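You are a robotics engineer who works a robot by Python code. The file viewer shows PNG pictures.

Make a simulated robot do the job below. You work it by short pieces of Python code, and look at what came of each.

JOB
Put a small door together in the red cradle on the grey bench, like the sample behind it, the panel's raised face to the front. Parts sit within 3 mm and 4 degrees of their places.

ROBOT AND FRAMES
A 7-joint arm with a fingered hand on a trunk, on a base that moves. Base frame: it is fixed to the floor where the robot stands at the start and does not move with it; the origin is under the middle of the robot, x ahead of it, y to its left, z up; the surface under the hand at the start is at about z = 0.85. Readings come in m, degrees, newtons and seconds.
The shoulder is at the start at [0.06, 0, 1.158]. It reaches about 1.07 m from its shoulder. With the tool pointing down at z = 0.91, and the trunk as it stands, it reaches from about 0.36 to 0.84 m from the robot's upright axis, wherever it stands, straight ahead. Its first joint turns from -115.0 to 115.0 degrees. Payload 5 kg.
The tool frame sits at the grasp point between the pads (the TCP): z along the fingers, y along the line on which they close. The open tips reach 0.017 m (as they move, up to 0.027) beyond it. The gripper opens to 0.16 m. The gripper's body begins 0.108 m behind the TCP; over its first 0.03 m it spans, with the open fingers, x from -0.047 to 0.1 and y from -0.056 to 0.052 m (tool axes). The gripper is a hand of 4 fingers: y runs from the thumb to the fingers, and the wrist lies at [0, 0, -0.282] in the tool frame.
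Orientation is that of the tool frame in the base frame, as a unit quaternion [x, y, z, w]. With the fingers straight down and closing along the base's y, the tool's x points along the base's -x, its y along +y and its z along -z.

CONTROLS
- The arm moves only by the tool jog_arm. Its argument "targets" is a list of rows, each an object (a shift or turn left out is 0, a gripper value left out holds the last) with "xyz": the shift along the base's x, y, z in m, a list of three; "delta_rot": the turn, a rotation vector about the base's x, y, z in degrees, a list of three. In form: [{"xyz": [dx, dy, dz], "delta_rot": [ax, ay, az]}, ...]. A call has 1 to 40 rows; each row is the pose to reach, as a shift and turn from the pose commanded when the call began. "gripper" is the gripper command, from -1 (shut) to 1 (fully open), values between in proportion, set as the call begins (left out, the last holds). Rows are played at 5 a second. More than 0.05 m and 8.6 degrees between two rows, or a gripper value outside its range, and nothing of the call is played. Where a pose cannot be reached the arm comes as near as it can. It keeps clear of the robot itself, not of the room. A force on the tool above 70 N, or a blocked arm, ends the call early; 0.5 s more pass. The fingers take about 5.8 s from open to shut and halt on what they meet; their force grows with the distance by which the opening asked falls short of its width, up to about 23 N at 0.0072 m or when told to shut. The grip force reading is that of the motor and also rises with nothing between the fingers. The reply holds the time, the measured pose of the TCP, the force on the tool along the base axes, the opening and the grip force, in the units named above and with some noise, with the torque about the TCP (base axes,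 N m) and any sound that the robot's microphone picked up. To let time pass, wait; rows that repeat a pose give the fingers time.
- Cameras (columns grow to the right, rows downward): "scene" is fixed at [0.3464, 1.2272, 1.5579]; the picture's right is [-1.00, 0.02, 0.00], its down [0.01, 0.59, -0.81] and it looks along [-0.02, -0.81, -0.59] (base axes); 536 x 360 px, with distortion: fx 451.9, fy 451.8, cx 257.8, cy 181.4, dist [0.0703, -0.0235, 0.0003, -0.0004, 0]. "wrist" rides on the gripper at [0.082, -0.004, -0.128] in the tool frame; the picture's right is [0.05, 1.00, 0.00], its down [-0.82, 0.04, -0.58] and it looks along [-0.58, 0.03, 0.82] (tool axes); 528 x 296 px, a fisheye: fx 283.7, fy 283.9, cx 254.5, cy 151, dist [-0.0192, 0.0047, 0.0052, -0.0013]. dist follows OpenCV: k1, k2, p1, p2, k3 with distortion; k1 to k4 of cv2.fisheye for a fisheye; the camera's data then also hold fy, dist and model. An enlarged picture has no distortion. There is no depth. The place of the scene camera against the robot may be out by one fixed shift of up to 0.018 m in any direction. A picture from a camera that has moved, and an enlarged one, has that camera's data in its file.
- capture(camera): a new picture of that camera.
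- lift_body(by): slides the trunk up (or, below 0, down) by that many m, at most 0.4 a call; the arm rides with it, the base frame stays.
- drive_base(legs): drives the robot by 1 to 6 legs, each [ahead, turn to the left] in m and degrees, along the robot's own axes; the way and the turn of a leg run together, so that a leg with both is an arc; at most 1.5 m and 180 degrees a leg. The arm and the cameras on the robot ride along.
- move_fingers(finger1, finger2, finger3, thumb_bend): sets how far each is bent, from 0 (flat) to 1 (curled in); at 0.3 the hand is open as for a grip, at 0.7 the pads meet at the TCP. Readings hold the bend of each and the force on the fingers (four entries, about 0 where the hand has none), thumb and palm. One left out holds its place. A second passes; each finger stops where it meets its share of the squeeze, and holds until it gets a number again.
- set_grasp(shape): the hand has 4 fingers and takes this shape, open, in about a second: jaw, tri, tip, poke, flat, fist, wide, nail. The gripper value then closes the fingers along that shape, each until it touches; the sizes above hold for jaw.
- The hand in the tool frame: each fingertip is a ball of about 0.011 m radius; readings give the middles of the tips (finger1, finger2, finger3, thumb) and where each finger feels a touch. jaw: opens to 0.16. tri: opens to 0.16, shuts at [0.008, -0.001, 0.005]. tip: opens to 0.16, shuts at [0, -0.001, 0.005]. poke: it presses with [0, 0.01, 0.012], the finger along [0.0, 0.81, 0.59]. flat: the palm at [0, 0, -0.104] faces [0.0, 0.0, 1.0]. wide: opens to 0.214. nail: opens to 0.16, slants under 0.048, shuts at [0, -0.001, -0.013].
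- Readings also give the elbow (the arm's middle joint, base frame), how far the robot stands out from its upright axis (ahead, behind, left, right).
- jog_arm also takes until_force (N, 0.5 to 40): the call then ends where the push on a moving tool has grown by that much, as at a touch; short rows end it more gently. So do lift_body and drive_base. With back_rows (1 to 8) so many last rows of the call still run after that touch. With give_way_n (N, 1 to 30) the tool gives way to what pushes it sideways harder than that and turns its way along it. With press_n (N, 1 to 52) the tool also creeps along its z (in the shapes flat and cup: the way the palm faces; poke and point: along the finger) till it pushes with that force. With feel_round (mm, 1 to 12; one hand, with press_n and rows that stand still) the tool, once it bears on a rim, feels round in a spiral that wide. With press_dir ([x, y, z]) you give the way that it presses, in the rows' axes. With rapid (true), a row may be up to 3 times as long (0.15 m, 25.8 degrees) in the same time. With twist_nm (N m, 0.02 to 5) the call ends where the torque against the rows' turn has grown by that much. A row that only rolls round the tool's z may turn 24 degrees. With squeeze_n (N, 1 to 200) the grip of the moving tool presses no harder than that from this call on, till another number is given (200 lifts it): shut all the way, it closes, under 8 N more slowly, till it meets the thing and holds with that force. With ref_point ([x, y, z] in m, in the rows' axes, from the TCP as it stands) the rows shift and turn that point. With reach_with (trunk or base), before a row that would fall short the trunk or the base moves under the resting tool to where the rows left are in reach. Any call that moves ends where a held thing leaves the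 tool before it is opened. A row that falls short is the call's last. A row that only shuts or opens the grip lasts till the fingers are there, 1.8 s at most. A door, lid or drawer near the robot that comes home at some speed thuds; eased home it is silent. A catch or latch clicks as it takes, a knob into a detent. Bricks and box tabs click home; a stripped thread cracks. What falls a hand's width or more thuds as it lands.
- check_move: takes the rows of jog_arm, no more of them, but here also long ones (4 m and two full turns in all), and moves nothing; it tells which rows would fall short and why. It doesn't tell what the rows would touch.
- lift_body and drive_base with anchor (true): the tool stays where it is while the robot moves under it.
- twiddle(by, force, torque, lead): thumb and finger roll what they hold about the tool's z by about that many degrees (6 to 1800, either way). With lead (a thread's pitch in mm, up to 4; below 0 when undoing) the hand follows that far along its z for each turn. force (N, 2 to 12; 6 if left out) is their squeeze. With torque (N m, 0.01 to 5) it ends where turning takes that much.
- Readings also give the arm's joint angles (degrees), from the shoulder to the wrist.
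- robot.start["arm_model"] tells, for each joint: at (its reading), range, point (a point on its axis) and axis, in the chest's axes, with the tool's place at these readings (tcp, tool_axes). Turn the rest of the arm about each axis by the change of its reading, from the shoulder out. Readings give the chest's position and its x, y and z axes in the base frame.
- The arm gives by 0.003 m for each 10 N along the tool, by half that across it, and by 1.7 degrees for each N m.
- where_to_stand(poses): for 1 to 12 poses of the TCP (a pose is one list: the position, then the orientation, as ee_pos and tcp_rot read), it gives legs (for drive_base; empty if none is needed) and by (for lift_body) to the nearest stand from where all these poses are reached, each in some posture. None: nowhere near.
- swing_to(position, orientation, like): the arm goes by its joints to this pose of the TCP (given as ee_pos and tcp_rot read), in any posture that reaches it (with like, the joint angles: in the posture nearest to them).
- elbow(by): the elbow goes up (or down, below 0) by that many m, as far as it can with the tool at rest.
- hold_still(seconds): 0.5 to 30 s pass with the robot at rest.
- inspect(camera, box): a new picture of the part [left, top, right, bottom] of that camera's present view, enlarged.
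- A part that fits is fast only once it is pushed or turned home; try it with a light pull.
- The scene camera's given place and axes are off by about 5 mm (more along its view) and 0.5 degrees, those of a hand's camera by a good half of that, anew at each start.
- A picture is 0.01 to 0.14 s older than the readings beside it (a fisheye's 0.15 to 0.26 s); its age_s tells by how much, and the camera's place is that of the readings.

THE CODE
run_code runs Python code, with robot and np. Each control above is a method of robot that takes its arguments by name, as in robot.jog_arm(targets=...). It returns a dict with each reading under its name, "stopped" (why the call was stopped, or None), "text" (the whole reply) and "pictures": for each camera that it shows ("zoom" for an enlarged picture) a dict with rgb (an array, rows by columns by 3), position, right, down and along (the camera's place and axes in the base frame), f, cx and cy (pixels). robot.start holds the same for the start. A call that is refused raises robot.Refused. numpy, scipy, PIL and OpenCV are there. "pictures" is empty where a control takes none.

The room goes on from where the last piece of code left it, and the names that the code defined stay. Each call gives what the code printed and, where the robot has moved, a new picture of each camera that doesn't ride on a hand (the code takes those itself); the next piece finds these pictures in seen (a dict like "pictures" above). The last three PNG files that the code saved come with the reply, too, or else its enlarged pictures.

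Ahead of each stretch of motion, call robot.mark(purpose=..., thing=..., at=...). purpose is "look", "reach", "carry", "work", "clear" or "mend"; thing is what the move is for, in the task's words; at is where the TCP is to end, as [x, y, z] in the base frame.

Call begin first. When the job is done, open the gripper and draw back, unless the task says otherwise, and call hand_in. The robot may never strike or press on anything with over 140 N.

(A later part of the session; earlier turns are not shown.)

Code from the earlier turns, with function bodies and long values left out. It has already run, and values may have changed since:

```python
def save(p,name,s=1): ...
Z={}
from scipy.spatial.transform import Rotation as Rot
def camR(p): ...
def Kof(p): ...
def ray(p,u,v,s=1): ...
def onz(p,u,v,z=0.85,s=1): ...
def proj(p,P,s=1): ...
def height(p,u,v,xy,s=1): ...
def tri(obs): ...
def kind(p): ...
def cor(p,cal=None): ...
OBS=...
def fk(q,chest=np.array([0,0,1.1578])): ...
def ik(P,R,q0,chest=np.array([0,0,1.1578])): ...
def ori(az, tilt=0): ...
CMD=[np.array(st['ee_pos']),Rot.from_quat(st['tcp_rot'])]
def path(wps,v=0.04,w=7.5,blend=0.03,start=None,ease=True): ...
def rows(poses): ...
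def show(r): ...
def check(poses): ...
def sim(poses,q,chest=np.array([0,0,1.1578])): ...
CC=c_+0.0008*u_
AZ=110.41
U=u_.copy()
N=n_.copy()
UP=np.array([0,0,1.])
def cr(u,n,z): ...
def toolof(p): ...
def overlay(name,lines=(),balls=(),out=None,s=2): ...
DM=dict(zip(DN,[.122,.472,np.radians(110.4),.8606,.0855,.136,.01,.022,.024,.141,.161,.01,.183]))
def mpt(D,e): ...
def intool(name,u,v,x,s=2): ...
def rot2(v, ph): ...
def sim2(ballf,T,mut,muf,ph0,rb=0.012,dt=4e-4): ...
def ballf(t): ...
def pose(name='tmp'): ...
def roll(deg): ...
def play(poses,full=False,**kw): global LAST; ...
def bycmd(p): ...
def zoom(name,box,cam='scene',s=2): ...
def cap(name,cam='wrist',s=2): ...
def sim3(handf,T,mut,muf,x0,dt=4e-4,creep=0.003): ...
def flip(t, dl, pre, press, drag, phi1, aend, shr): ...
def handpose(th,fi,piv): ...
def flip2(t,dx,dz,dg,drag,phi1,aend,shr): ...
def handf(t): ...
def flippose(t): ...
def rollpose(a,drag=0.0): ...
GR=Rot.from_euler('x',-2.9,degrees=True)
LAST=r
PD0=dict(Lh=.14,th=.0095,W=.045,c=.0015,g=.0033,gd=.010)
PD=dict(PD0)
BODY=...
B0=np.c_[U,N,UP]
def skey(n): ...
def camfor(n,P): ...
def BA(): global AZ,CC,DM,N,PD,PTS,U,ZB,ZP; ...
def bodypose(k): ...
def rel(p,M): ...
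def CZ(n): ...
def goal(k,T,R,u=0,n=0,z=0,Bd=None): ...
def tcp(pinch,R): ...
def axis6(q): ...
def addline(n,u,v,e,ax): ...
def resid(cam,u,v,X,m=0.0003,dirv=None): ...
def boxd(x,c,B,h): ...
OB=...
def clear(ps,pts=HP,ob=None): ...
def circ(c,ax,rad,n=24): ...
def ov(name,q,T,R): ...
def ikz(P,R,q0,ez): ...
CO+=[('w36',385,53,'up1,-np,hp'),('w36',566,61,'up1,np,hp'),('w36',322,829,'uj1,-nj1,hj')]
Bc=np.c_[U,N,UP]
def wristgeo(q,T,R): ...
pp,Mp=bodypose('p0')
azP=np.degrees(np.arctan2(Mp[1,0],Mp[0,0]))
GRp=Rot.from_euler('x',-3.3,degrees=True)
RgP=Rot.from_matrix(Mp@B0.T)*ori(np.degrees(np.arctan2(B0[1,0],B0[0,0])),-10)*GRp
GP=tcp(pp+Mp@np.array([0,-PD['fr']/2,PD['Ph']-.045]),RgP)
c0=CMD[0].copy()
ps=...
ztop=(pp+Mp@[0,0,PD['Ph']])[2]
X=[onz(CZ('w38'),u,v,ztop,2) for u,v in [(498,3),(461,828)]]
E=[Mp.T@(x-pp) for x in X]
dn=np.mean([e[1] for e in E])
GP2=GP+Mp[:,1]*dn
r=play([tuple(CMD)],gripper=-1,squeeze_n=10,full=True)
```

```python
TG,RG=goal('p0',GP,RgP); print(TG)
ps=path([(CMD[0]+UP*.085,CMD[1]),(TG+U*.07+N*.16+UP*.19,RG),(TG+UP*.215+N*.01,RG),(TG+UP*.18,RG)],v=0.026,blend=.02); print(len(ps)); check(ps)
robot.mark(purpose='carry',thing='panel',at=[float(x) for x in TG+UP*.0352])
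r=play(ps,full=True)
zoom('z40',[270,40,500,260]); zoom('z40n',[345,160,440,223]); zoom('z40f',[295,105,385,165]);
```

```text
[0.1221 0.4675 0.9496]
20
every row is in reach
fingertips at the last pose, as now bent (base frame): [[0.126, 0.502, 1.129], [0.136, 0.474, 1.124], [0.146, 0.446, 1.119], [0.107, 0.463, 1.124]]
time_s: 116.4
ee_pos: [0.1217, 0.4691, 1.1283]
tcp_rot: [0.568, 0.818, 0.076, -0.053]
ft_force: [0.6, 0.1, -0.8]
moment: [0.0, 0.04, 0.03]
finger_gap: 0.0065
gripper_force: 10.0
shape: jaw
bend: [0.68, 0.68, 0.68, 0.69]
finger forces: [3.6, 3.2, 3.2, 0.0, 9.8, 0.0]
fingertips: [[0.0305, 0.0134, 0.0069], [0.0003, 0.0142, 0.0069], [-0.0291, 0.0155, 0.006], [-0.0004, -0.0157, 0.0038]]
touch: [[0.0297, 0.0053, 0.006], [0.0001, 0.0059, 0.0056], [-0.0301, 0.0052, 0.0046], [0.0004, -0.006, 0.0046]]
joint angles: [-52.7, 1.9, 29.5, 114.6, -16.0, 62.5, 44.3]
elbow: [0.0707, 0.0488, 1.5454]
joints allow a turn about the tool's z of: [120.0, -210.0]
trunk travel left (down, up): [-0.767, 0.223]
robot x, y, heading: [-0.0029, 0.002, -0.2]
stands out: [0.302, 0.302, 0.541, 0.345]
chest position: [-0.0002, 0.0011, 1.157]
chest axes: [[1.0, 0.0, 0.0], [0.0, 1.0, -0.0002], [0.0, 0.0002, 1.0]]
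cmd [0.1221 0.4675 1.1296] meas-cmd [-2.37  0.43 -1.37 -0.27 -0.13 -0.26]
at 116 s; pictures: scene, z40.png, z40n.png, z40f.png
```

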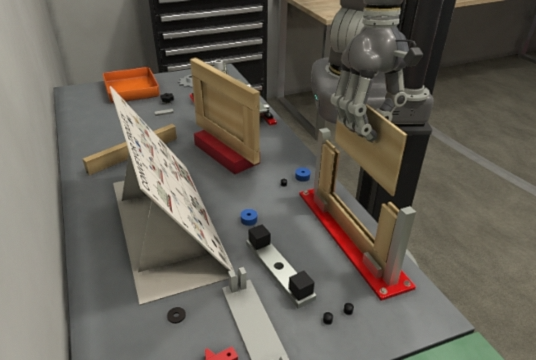

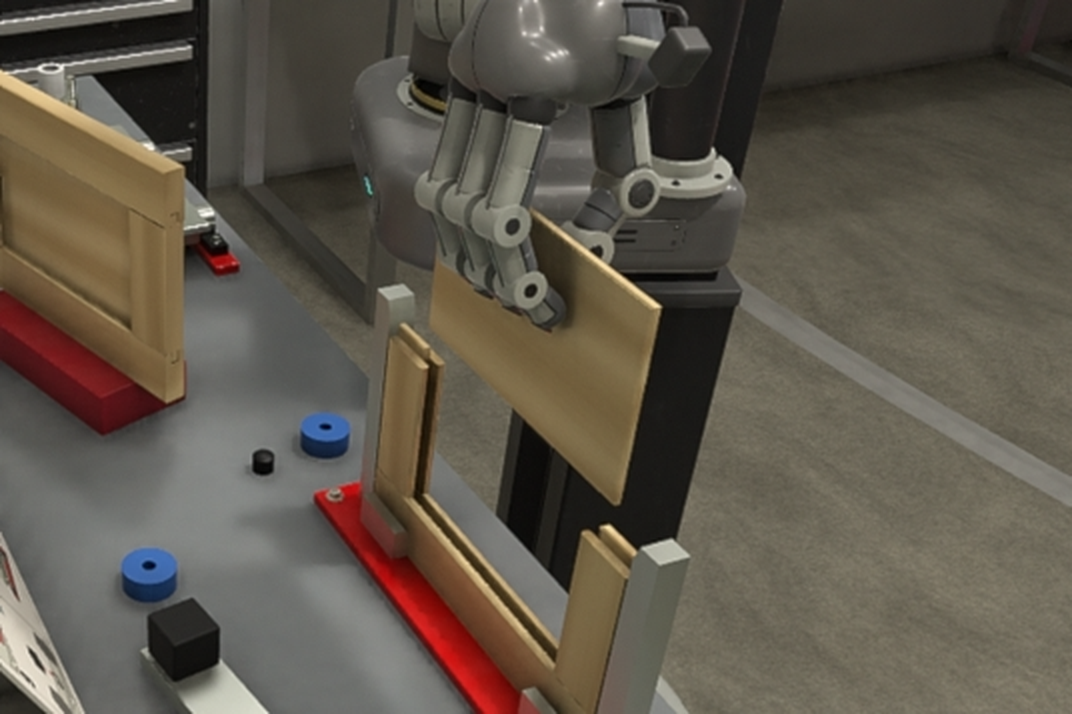

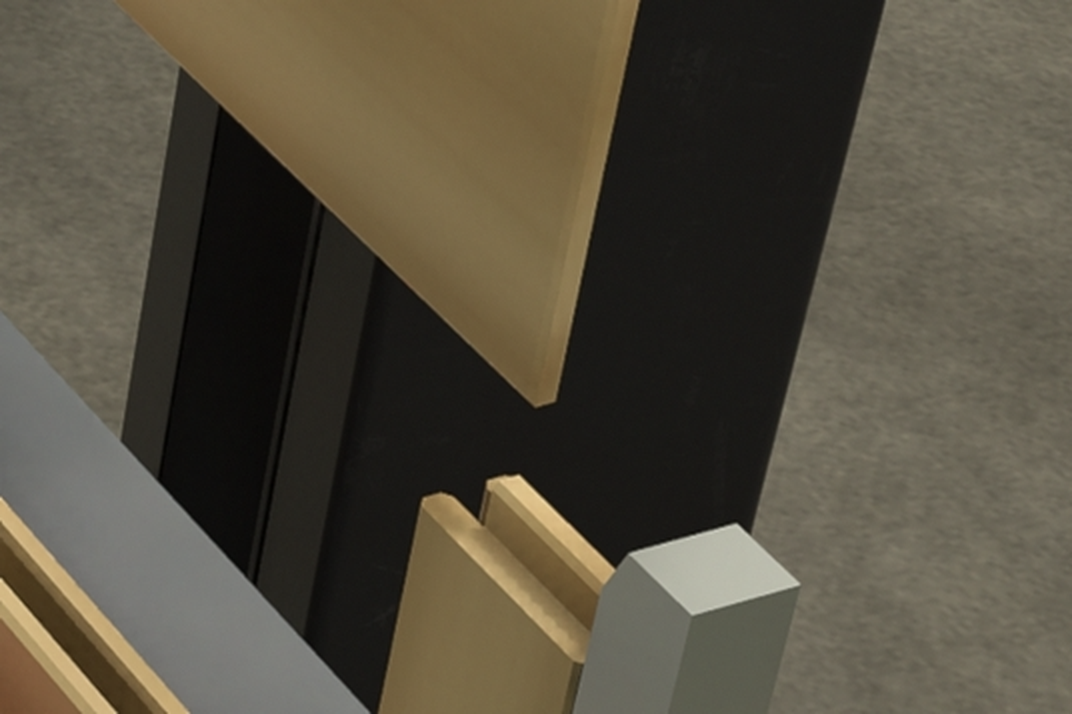

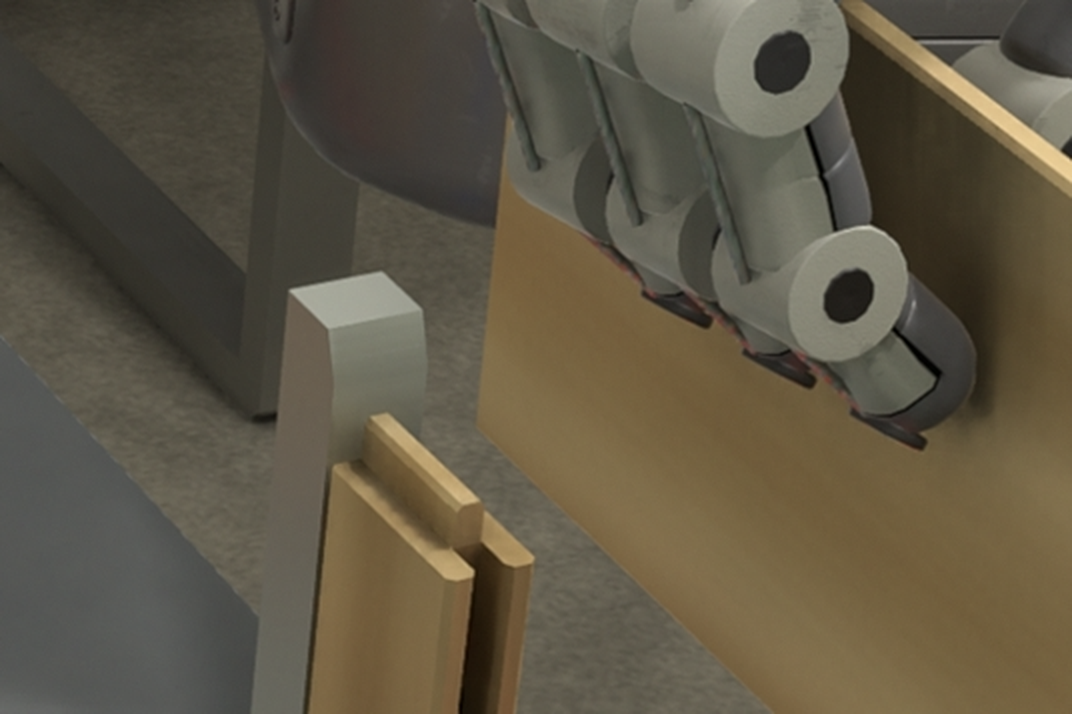

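```python
zoom('z40t',[350,110,440,170]); zoom('w40',[200,100,320,220],'wrist'); zoom('w40n',[200,0,320,120],'wrist');
```

```text
at 116 s; pictures: z40t.png, w40.png, w40n.png
```

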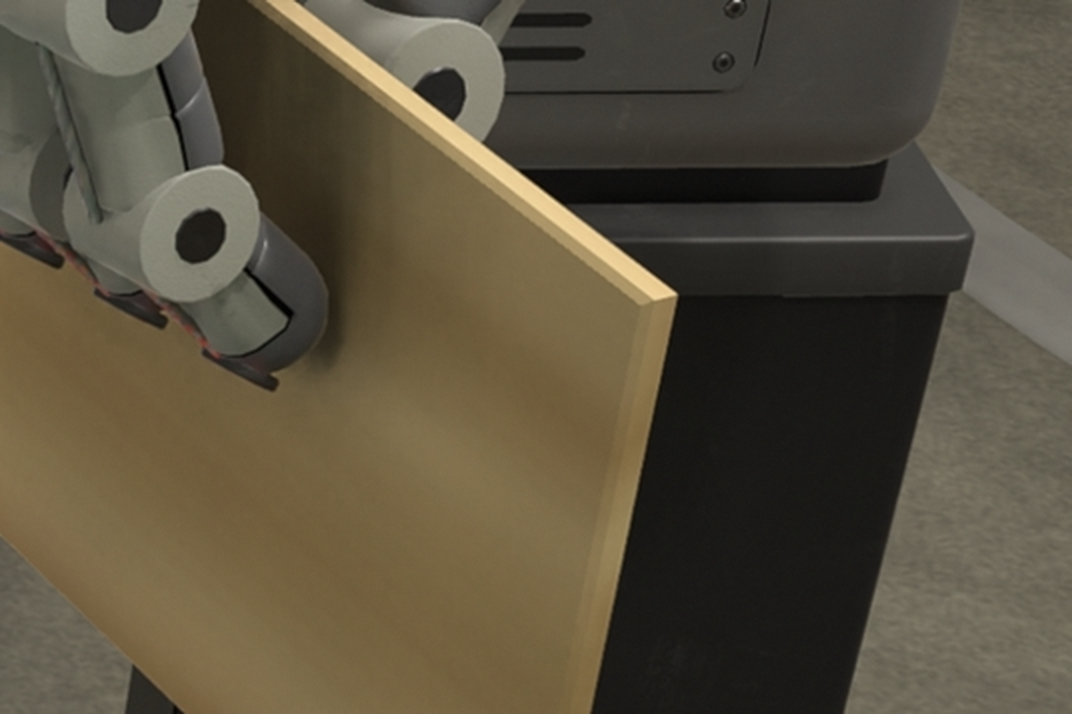

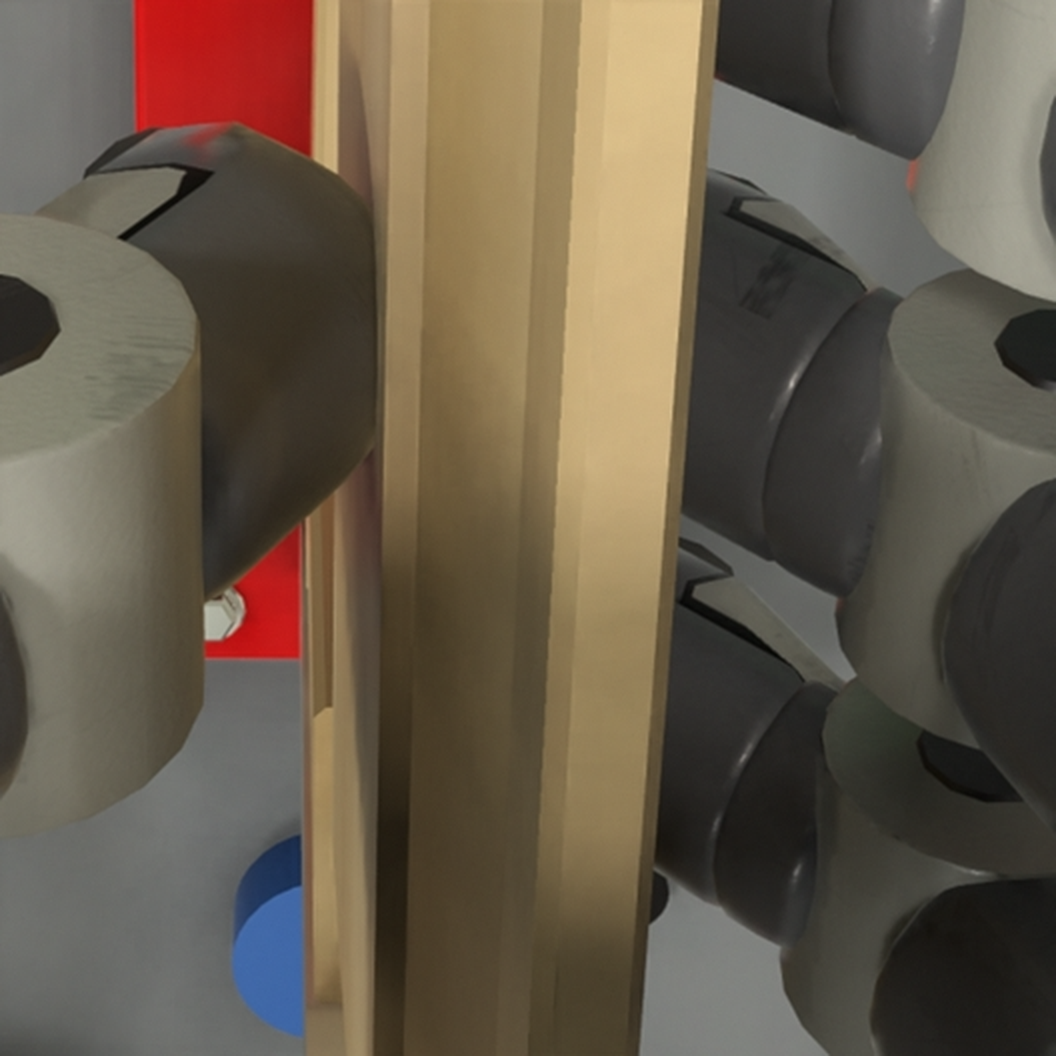

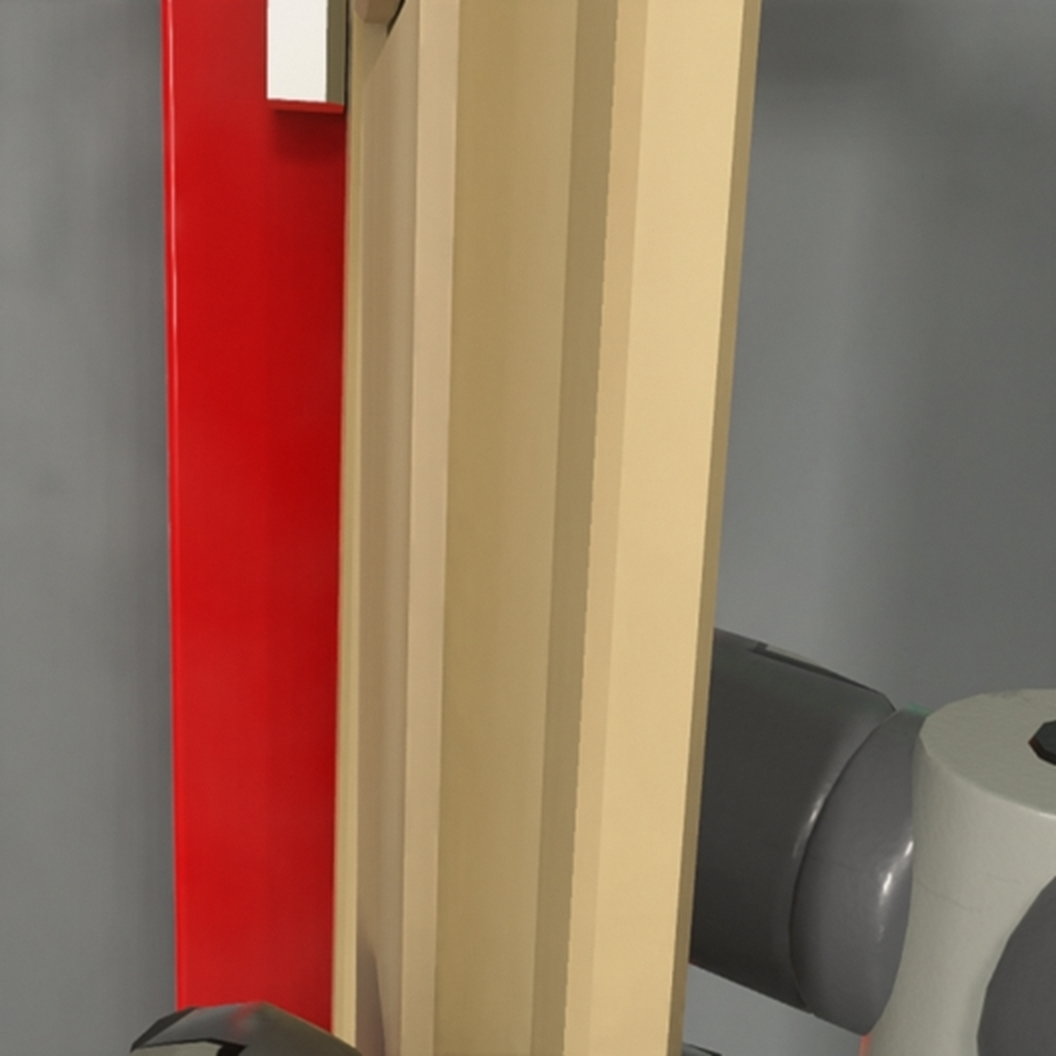

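```python
zoom('w40f',[195,215,315,296],'wrist');
```

```text
at 116 s; pictures: w40f.png
```

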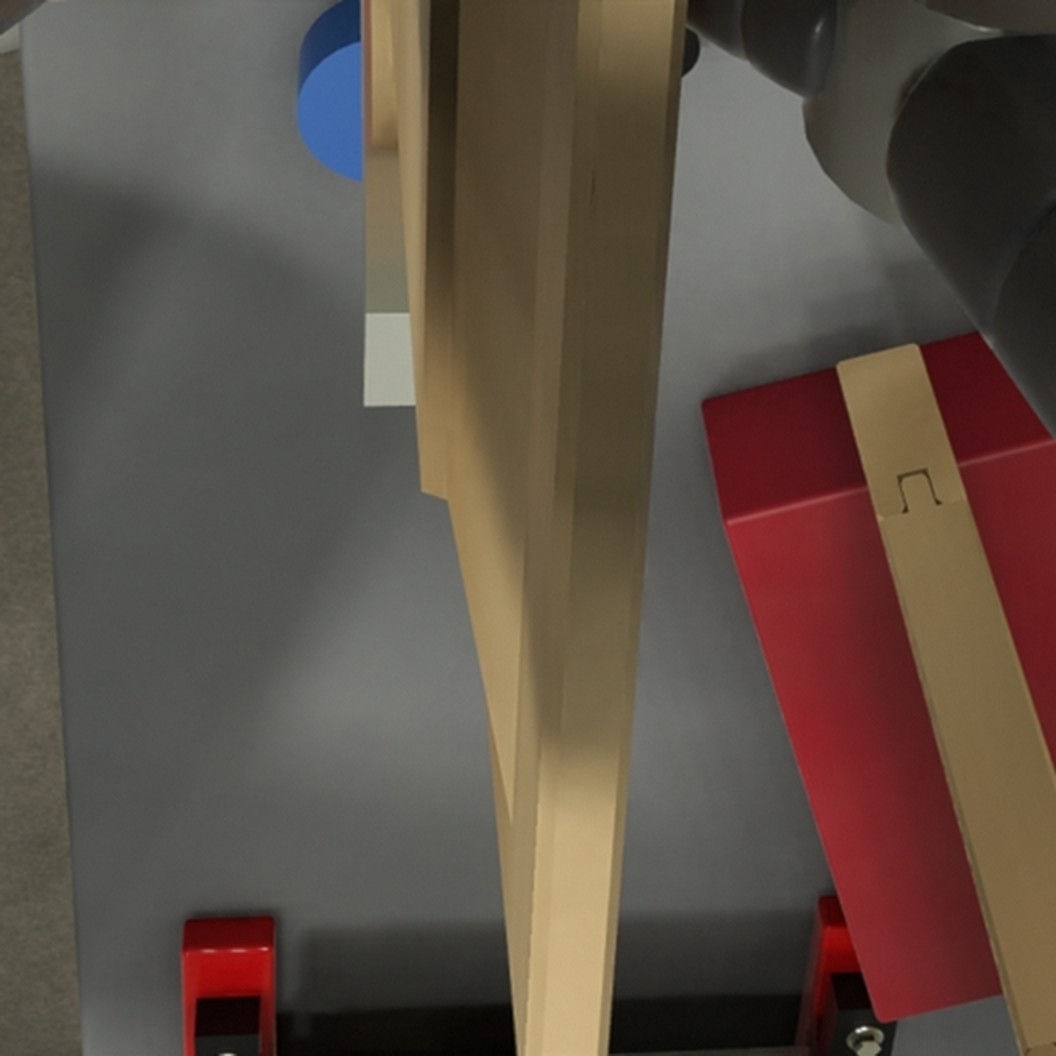

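```python
PD0.update(pl=.0025)
BODY['p0']['obs']=[o[:3]+(o[3].replace('Ph-pc','Ph-pl').replace('Pl+pc','Pl+pl').replace('Pl-pc','Pl-pl').replace('-pt,pc','-pt+pc,0'),)+o[4:] for o in BODY['p0']['obs']]
CO+=[('w40n',267,99,'uj0,-nj1,hj'),('w40f',364,406,'-up1,-np,hp')]; OBS['sb2'][0].append(('w40f',701,402))
BODY['p40']=dict(p=cr(0,0,ZP+.18),obs=[('z40n',536,408,'Pl,pt-pc,0'),('z40n',555,402,'Pl,-pt+pc,0'),('z40n',118,2,'0,pt-pc,0',0),('z40f',476,429,'-Pl,pt-pc,0'),('z40f',503,150,'-Pl,pt-pc,.06',2),('z40f',1068,155,'0.03,-pt+pc,Ph',0),
('z40t',677,294,'Pl,-pt+pc,Ph'),('z40t',653,300,'Pl,pt-pc,Ph'),('z40t',639,305,'Pl-pl,pt,Ph-pl'),
('w40n',647,3,'.07,-pt+pc,Ph',0),('w40n',744,3,'.07,pt-pc,Ph',0),('w40n',762,3,'.07,pt,Ph-pl',0),('w40n',617,3,'.07,-pt,Ph-pl',0),('w40n',420,3,'.07,-pt-fr,Ph-b1',0),('w40n',360,500,'.04,-pt-fr,b1',0),
('w40f',542,1053,'-.09,-pt+pc,Ph',0),('w40f',600,1053,'-.09,pt-pc,Ph',0),('w40f',421,491,'-Pl+b1,-pt-fr,Ph-b1')])
BA(); print(rel(*bodypose('p40'))); Bc=np.c_[U,N,UP]
def cm(x): return (Bc.T@(x-CC)*1000).round(1)
zs=ZP+PD['W']+PD['Lr']
print('R',[cm(onz(CZ('z40f'),u,v,z,2)) for u,v,z in [(333,465,zs),(442,576,zs),(535,558,zs),(472,504,zs+PD['tl'])]],cm(onz(CZ('w40'),314,716,zs,2)))
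print('L',[cm(onz(CZ('z40n'),u,v,z,2)) for u,v,z in [(422,498,zs),(573,660,zs)]])
p_,M_=bodypose('p40'); print('corners',cm(p_+M_@[-PD['Pl'],0,0]),cm(p_+M_@[PD['Pl'],0,0]))
```

```text
chi2 208.9 n 475 par 197 [(2.3, "(('z36b', 480, 702, '0,th-.001,0'), 'r36')"), (2.5, "(('w32_p', 301, 810, '-Pl+pl,-pt,Ph-pl'), 'p0')"), (2.9, "('z_crR', 403, 415, '-uj1,nj1,0')"), (3.0, "(('z36b', 443, 95, '-W+c,th,Lr'), 'r36')")]
{'scene': array([ 0.005 ,  0.0042,  0.0094,  0.002 , -0.0043, -0.0013]), 'wrist': array([-0.0006, -0.002 ,  0.0008, -0.0007,  0.0008,  0.0001])} 0.8501590444590306
{'cx': 0.1246, 'cy': 0.4691, 'yaw': 1.9292, 'zp': 0.8599, 'uj0': 0.0851, 'uj1': 0.1351, 'nj0': 0.01, 'nj1': 0.022, 'hj': 0.024, 'up0': 0.1407, 'up1': 0.1607, 'np': 0.01, 'hp': 0.1825} 110.53268890306893
{'Lh': 0.1403, 'th': 0.0096, 'W': 0.0452, 'c': 0.0015, 'g': 0.0033, 'gd': 0.01, 'Lr': 0.1102, 'tl': 0.0091, 'tt': 0.003, 'tc': 0.0011, 'Pl': 0.1043, 'Ph': 0.1297, 'b0': 0.0139, 'b1': 0.0302, 'fr': 0.0061, 'pt': 0.0029, 'pc': 0.001, 'pl': 0.0011}
station [0.382  0.2827 1.2995] [ 0.5 -0.4 -0.8] [-0.16 -0.11 -0.01]
station [ 0.6239 -0.0346  1.0816] [-0.  -0.5 -0.3] [-0.01  0.02 -0.03]
station [0.0866 0.5446 1.2185] [ 0.8 -0.3 -0.3] [-0.11  0.07 -0.08]
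station [0.2178 0.2844 1.0649] [-0.9  0.7  0.5] [0.18 0.03 0.15]
station [ 0.6542 -0.1118  1.0291] [-0.3  0.1 -0.1] [-0.02  0.    0.03]
station [0.0919 0.5191 1.2684] [0.1 0.6 0.6] [-0.04 -0.09  0.14]
station [0.0892 0.5432 1.0467] [-0.6 -0.7 -0.2] [-0.02  0.06  0.04]
station [0.0982 0.5135 1.0019] [ 0.5 -0.2 -0.4] [0.04 0.04 0.03]
station [0.0971 0.5041 0.9649] [-0.8 -0.2  0. ] [ 0.1  -0.02  0.01]
station [0.1083 0.487  1.1448] [0.6 0.5 1. ] [ 0.05  0.11 -0.08]
(array([  1.35,  -1.31, 181.3 ]), array([ 1.36, -0.65,  0.59]))
R [array([-139.4,    9.4,  155.4]), array([-96.8,   9.3, 155.4]), array([-96. ,  -9.8, 155.4]), array([-104.4,   -0.2,  164.6])] [-95.7  -9.7 155.4]
L [array([ 93.9,   8.5, 155.4]), array([137.7,   9.7, 155.4])]
corners [-102.9   -0.2  182.5] [105.6  -2.4 180.1]
at 116 s; pictures: none, as the robot has not moved
```

```python
S40=(CMD[0].copy(),CMD[1])
def pg(k,S,u,n,z,pitch): return goal(k,*S,u=u,n=n,z=z,Bd=Rot.from_rotvec(N*np.radians(pitch)).as_matrix()@np.c_[U,N,UP])
ps=[pg('p40',S40,-.001,0,.178,-1.1),pg('p40',S40,-.002,0,.173,-1.6),pg('p40',S40,-.002,0,.168,-1.6),pg('p40',S40,-.002,0,.1642,-1.6)]
r=play(ps,until_force=2.5)
zoom('z41n',[345,160,440,223]); zoom('z41f',[295,105,385,165]); zoom('z41t',[350,110,440,170]);
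```

```text
{'stopped': None, 'time_s': 117.5, 'ee_pos': [0.1195, 0.466, 1.1121], 'tcp_rot': [0.573, 0.814, 0.081, -0.043], 'ft_force': [0.3, 0.4, -1.1], 'moment': [-0.02, -0.02, 0.03], 'finger_gap': 0.0065, 'gripper_force': 9.7, 'bend': [0.68, 0.68, 0.68, 0.69], 'finger forces': [3.5, 3.2, 3.2, 0.0, 9.7, 0.1], 'fingertips': [[0.0305, 0.0134, 0.0069], [0.0003, 0.0142, 0.0069], [-0.0291, 0.0155, 0.006], [-0.0004, -0.0157, 0.0038]], 'joint angles': [-53.3, 2.5, 29.9, 116.5, -17.5, 59.3, 48.4], 'elbow': [0.0754, 0.0538, 1.5446], 'chest position': [-0.0001, 0.0013, 1.157]}
cmd [0.122  0.4654 1.1125] meas-cmd [-2.12 -0.3  -1.16 -0.07  0.32  0.08]
at 118 s; pictures: scene, z41n.png, z41f.png, z41t.png
```

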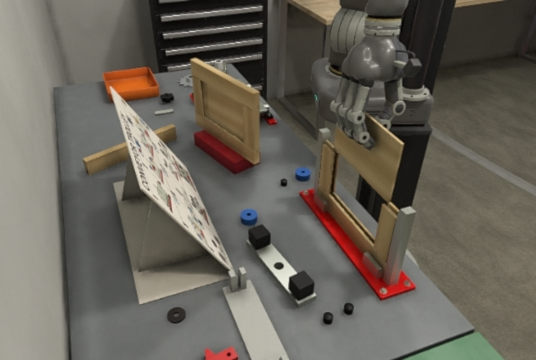

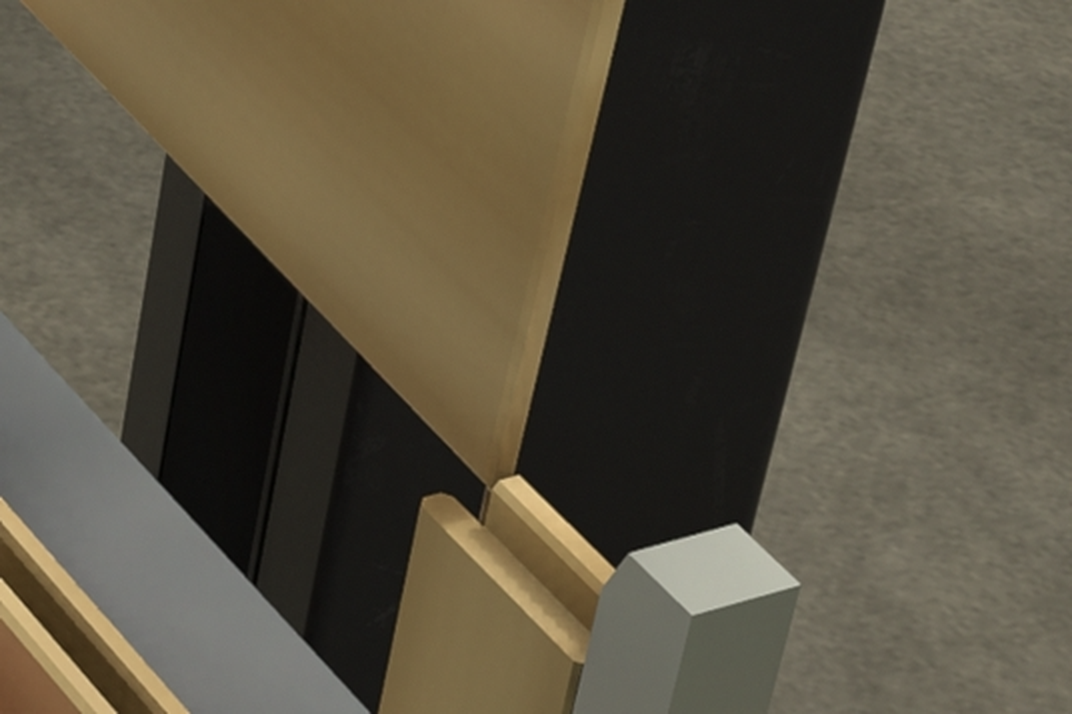

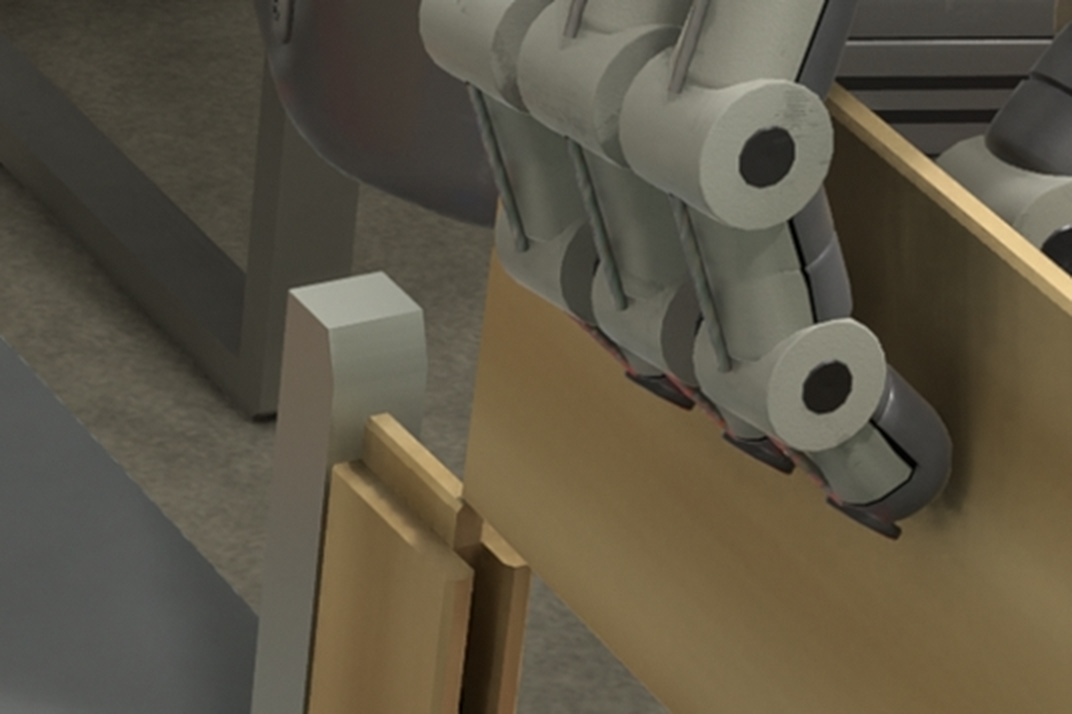

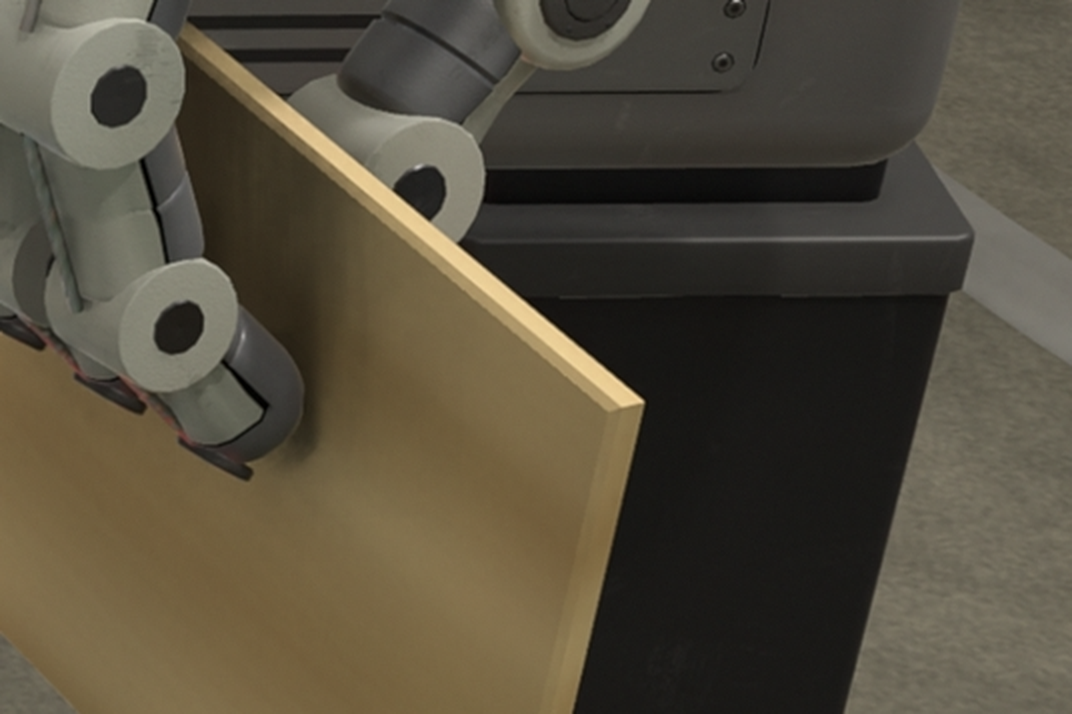

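```python
zoom('w41n',[200,0,320,120],'wrist'); zoom('w41f',[195,185,315,296],'wrist');
```

```text
at 118 s; pictures: w41n.png, w41f.png
```

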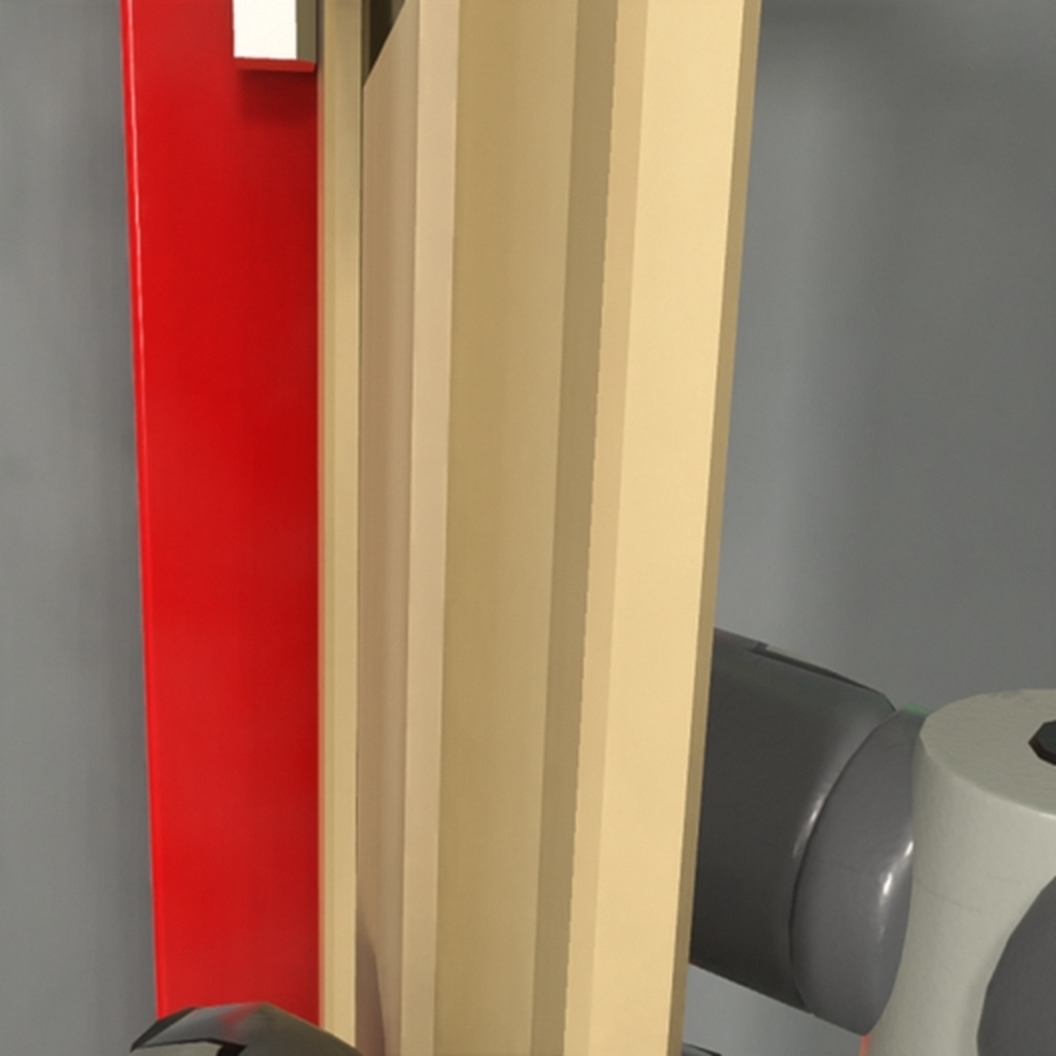

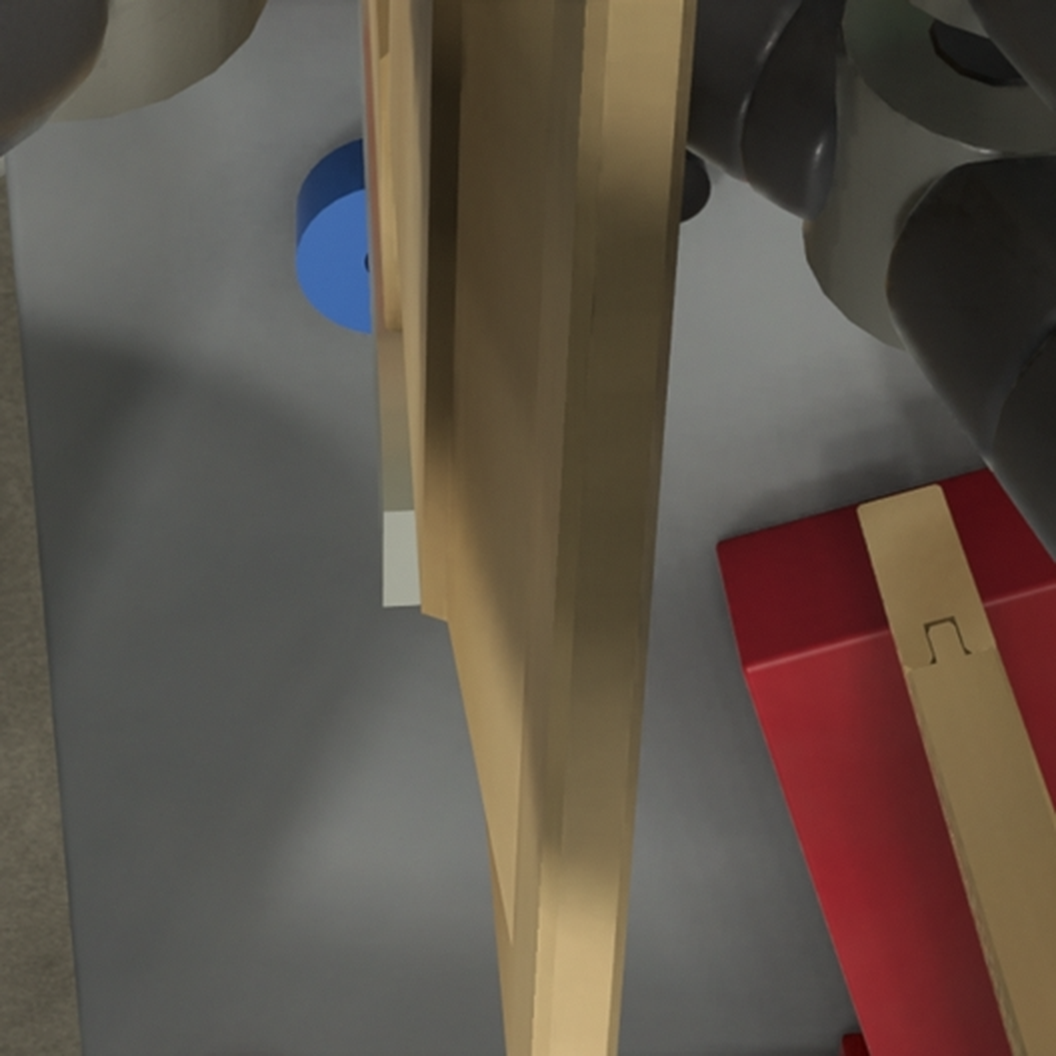

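```python
import inspect as _i
print(CMD)
print(BODY.keys())
print(BODY['p40'])
zoom('z42',[270,40,500,260])
```

```text
[array([0.122 , 0.4654, 1.1125]), Rotation.from_matrix(array([[-0.3405,  0.94  ,  0.0227],
                            [ 0.927 ,  0.3316,  0.1755],
                            [ 0.1574,  0.0808, -0.9842]]))]
dict_keys(['s23', 's24', 'r30', 'r31', 'r36', 'p0', 'p40'])
{'p': array([0.1246, 0.4693, 1.04  ]), 'obs': [('z40n', 536, 408, 'Pl,pt-pc,0'), ('z40n', 555, 402, 'Pl,-pt+pc,0'), ('z40n', 118, 2, '0,pt-pc,0', 0), ('z40f', 476, 429, '-Pl,pt-pc,0'), ('z40f', 503, 150, '-Pl,pt-pc,.06', 2), ('z40f', 1068, 155, '0.03,-pt+pc,Ph', 0), ('z40t', 677, 294, 'Pl,-pt+pc,Ph'), ('z40t', 653, 300, 'Pl,pt-pc,Ph'), ('z40t', 639, 305, 'Pl-pl,pt,Ph-pl'), ('w40n', 647, 3, '.07,-pt+pc,Ph', 0), ('w40n', 744, 3, '.07,pt-pc,Ph', 0), ('w40n', 762, 3, '.07,pt,Ph-pl', 0), ('w40n', 617, 3, '.07,-pt,Ph-pl', 0), ('w40n', 420, 3, '.07,-pt-fr,Ph-b1', 0), ('w40n', 360, 500, '.04,-pt-fr,b1', 0), ('w40f', 542, 1053, '-.09,-pt+pc,Ph', 0), ('w40f', 600, 1053, '-.09,pt-pc,Ph', 0), ('w40f', 421, 491, '-Pl+b1,-pt-fr,Ph-b1')]}
at 118 s; pictures: z42.png
```

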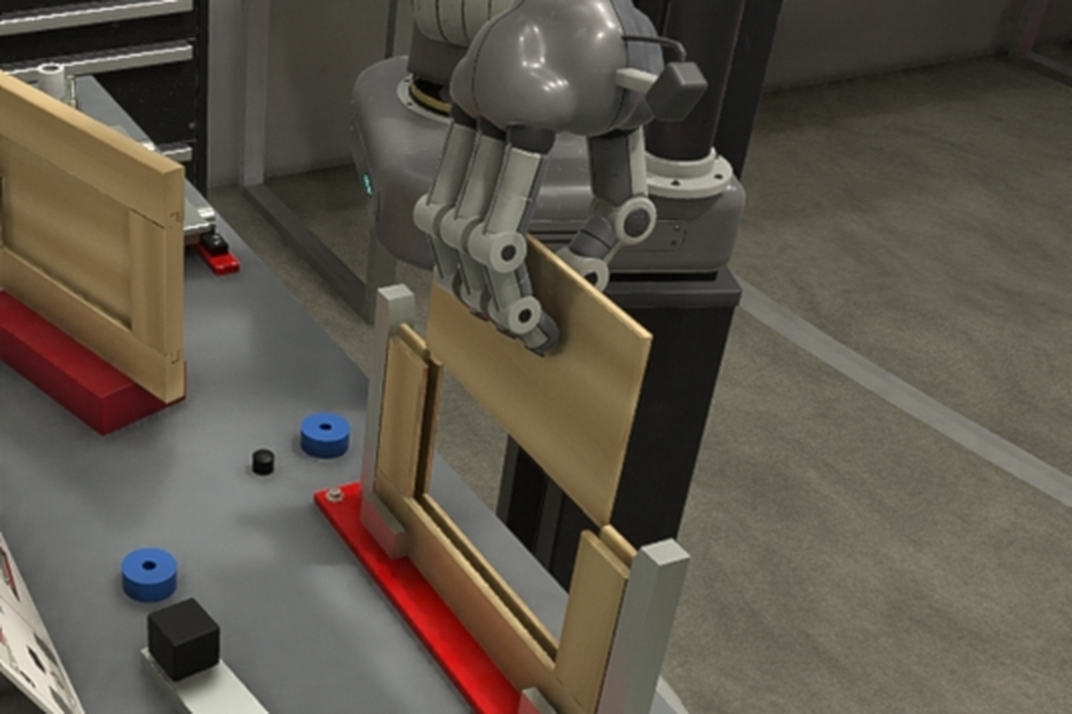

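```python
for n in ('z41n','z41f','w41f'): save(Z[n],n+'.png',2)
print(PD, DM)
print(LAST['text'])
```

```text
{'Lh': 0.14031897578779784, 'th': 0.00955414244537437, 'W': 0.04516644931177929, 'c': 0.0015323843878217488, 'g': 0.0032577215833674155, 'gd': 0.009994472725362719, 'Lr': 0.11024955015994516, 'tl': 0.009142321837041396, 'tt': 0.003016151838799319, 'tc': 0.0010838622074583488, 'Pl': 0.10430358011260549, 'Ph': 0.12966955459244994, 'b0': 0.013935203844307471, 'b1': 0.03019339881960291, 'fr': 0.006056963388723014, 'pt': 0.0029268984938872647, 'pc': 0.0009626425410261043, 'pl': 0.0011012354432425972} {'cx': 0.12456845190815077, 'cy': 0.469137852886801, 'yaw': 1.929159352441152, 'zp': 0.8599181529283648, 'uj0': 0.08510247345821093, 'uj1': 0.13507058614640896, 'nj0': 0.010019638766209215, 'nj1': 0.022043334027629386, 'hj': 0.02400747154159597, 'up0': 0.14069050703053676, 'up1': 0.16068494971348388, 'np': 0.010035152720369605, 'hp': 0.18246951065006634}
time_s: 117.5
ee_pos: [0.1195, 0.466, 1.1121]
tcp_rot: [0.573, 0.814, 0.081, -0.043]
ft_force: [0.3, 0.4, -1.1]
moment: [-0.02, -0.02, 0.03]
finger_gap: 0.0065
gripper_force: 9.7
shape: jaw
bend: [0.68, 0.68, 0.68, 0.69]
finger forces: [3.5, 3.2, 3.2, 0.0, 9.7, 0.1]
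fingertips: [[0.0305, 0.0134, 0.0069], [0.0003, 0.0142, 0.0069], [-0.0291, 0.0155, 0.006], [-0.0004, -0.0157, 0.0038]]
touch: [[0.0299, 0.0058, 0.0064], [0.0006, 0.0054, 0.005], [-0.0302, 0.0056, 0.0046], [-0.0003, -0.0061, 0.005]]
joint angles: [-53.3, 2.5, 29.9, 116.5, -17.5, 59.3, 48.4]
elbow: [0.0754, 0.0538, 1.5446]
joints allow a turn about the tool's z of: [120.0, -220.0]
trunk travel left (down, up): [-0.767, 0.223]
robot x, y, heading: [-0.0029, 0.002, -0.2]
stands out: [0.302, 0.302, 0.54, 0.345]
chest position: [-0.0001, 0.0013, 1.157]
chest axes: [[1.0, 0.0, -0.0001], [0.0, 1.0, -0.0003], [0.0001, 0.0003, 1.0]]
at 118 s; pictures: z41n.png, z41f.png, w41f.png
```

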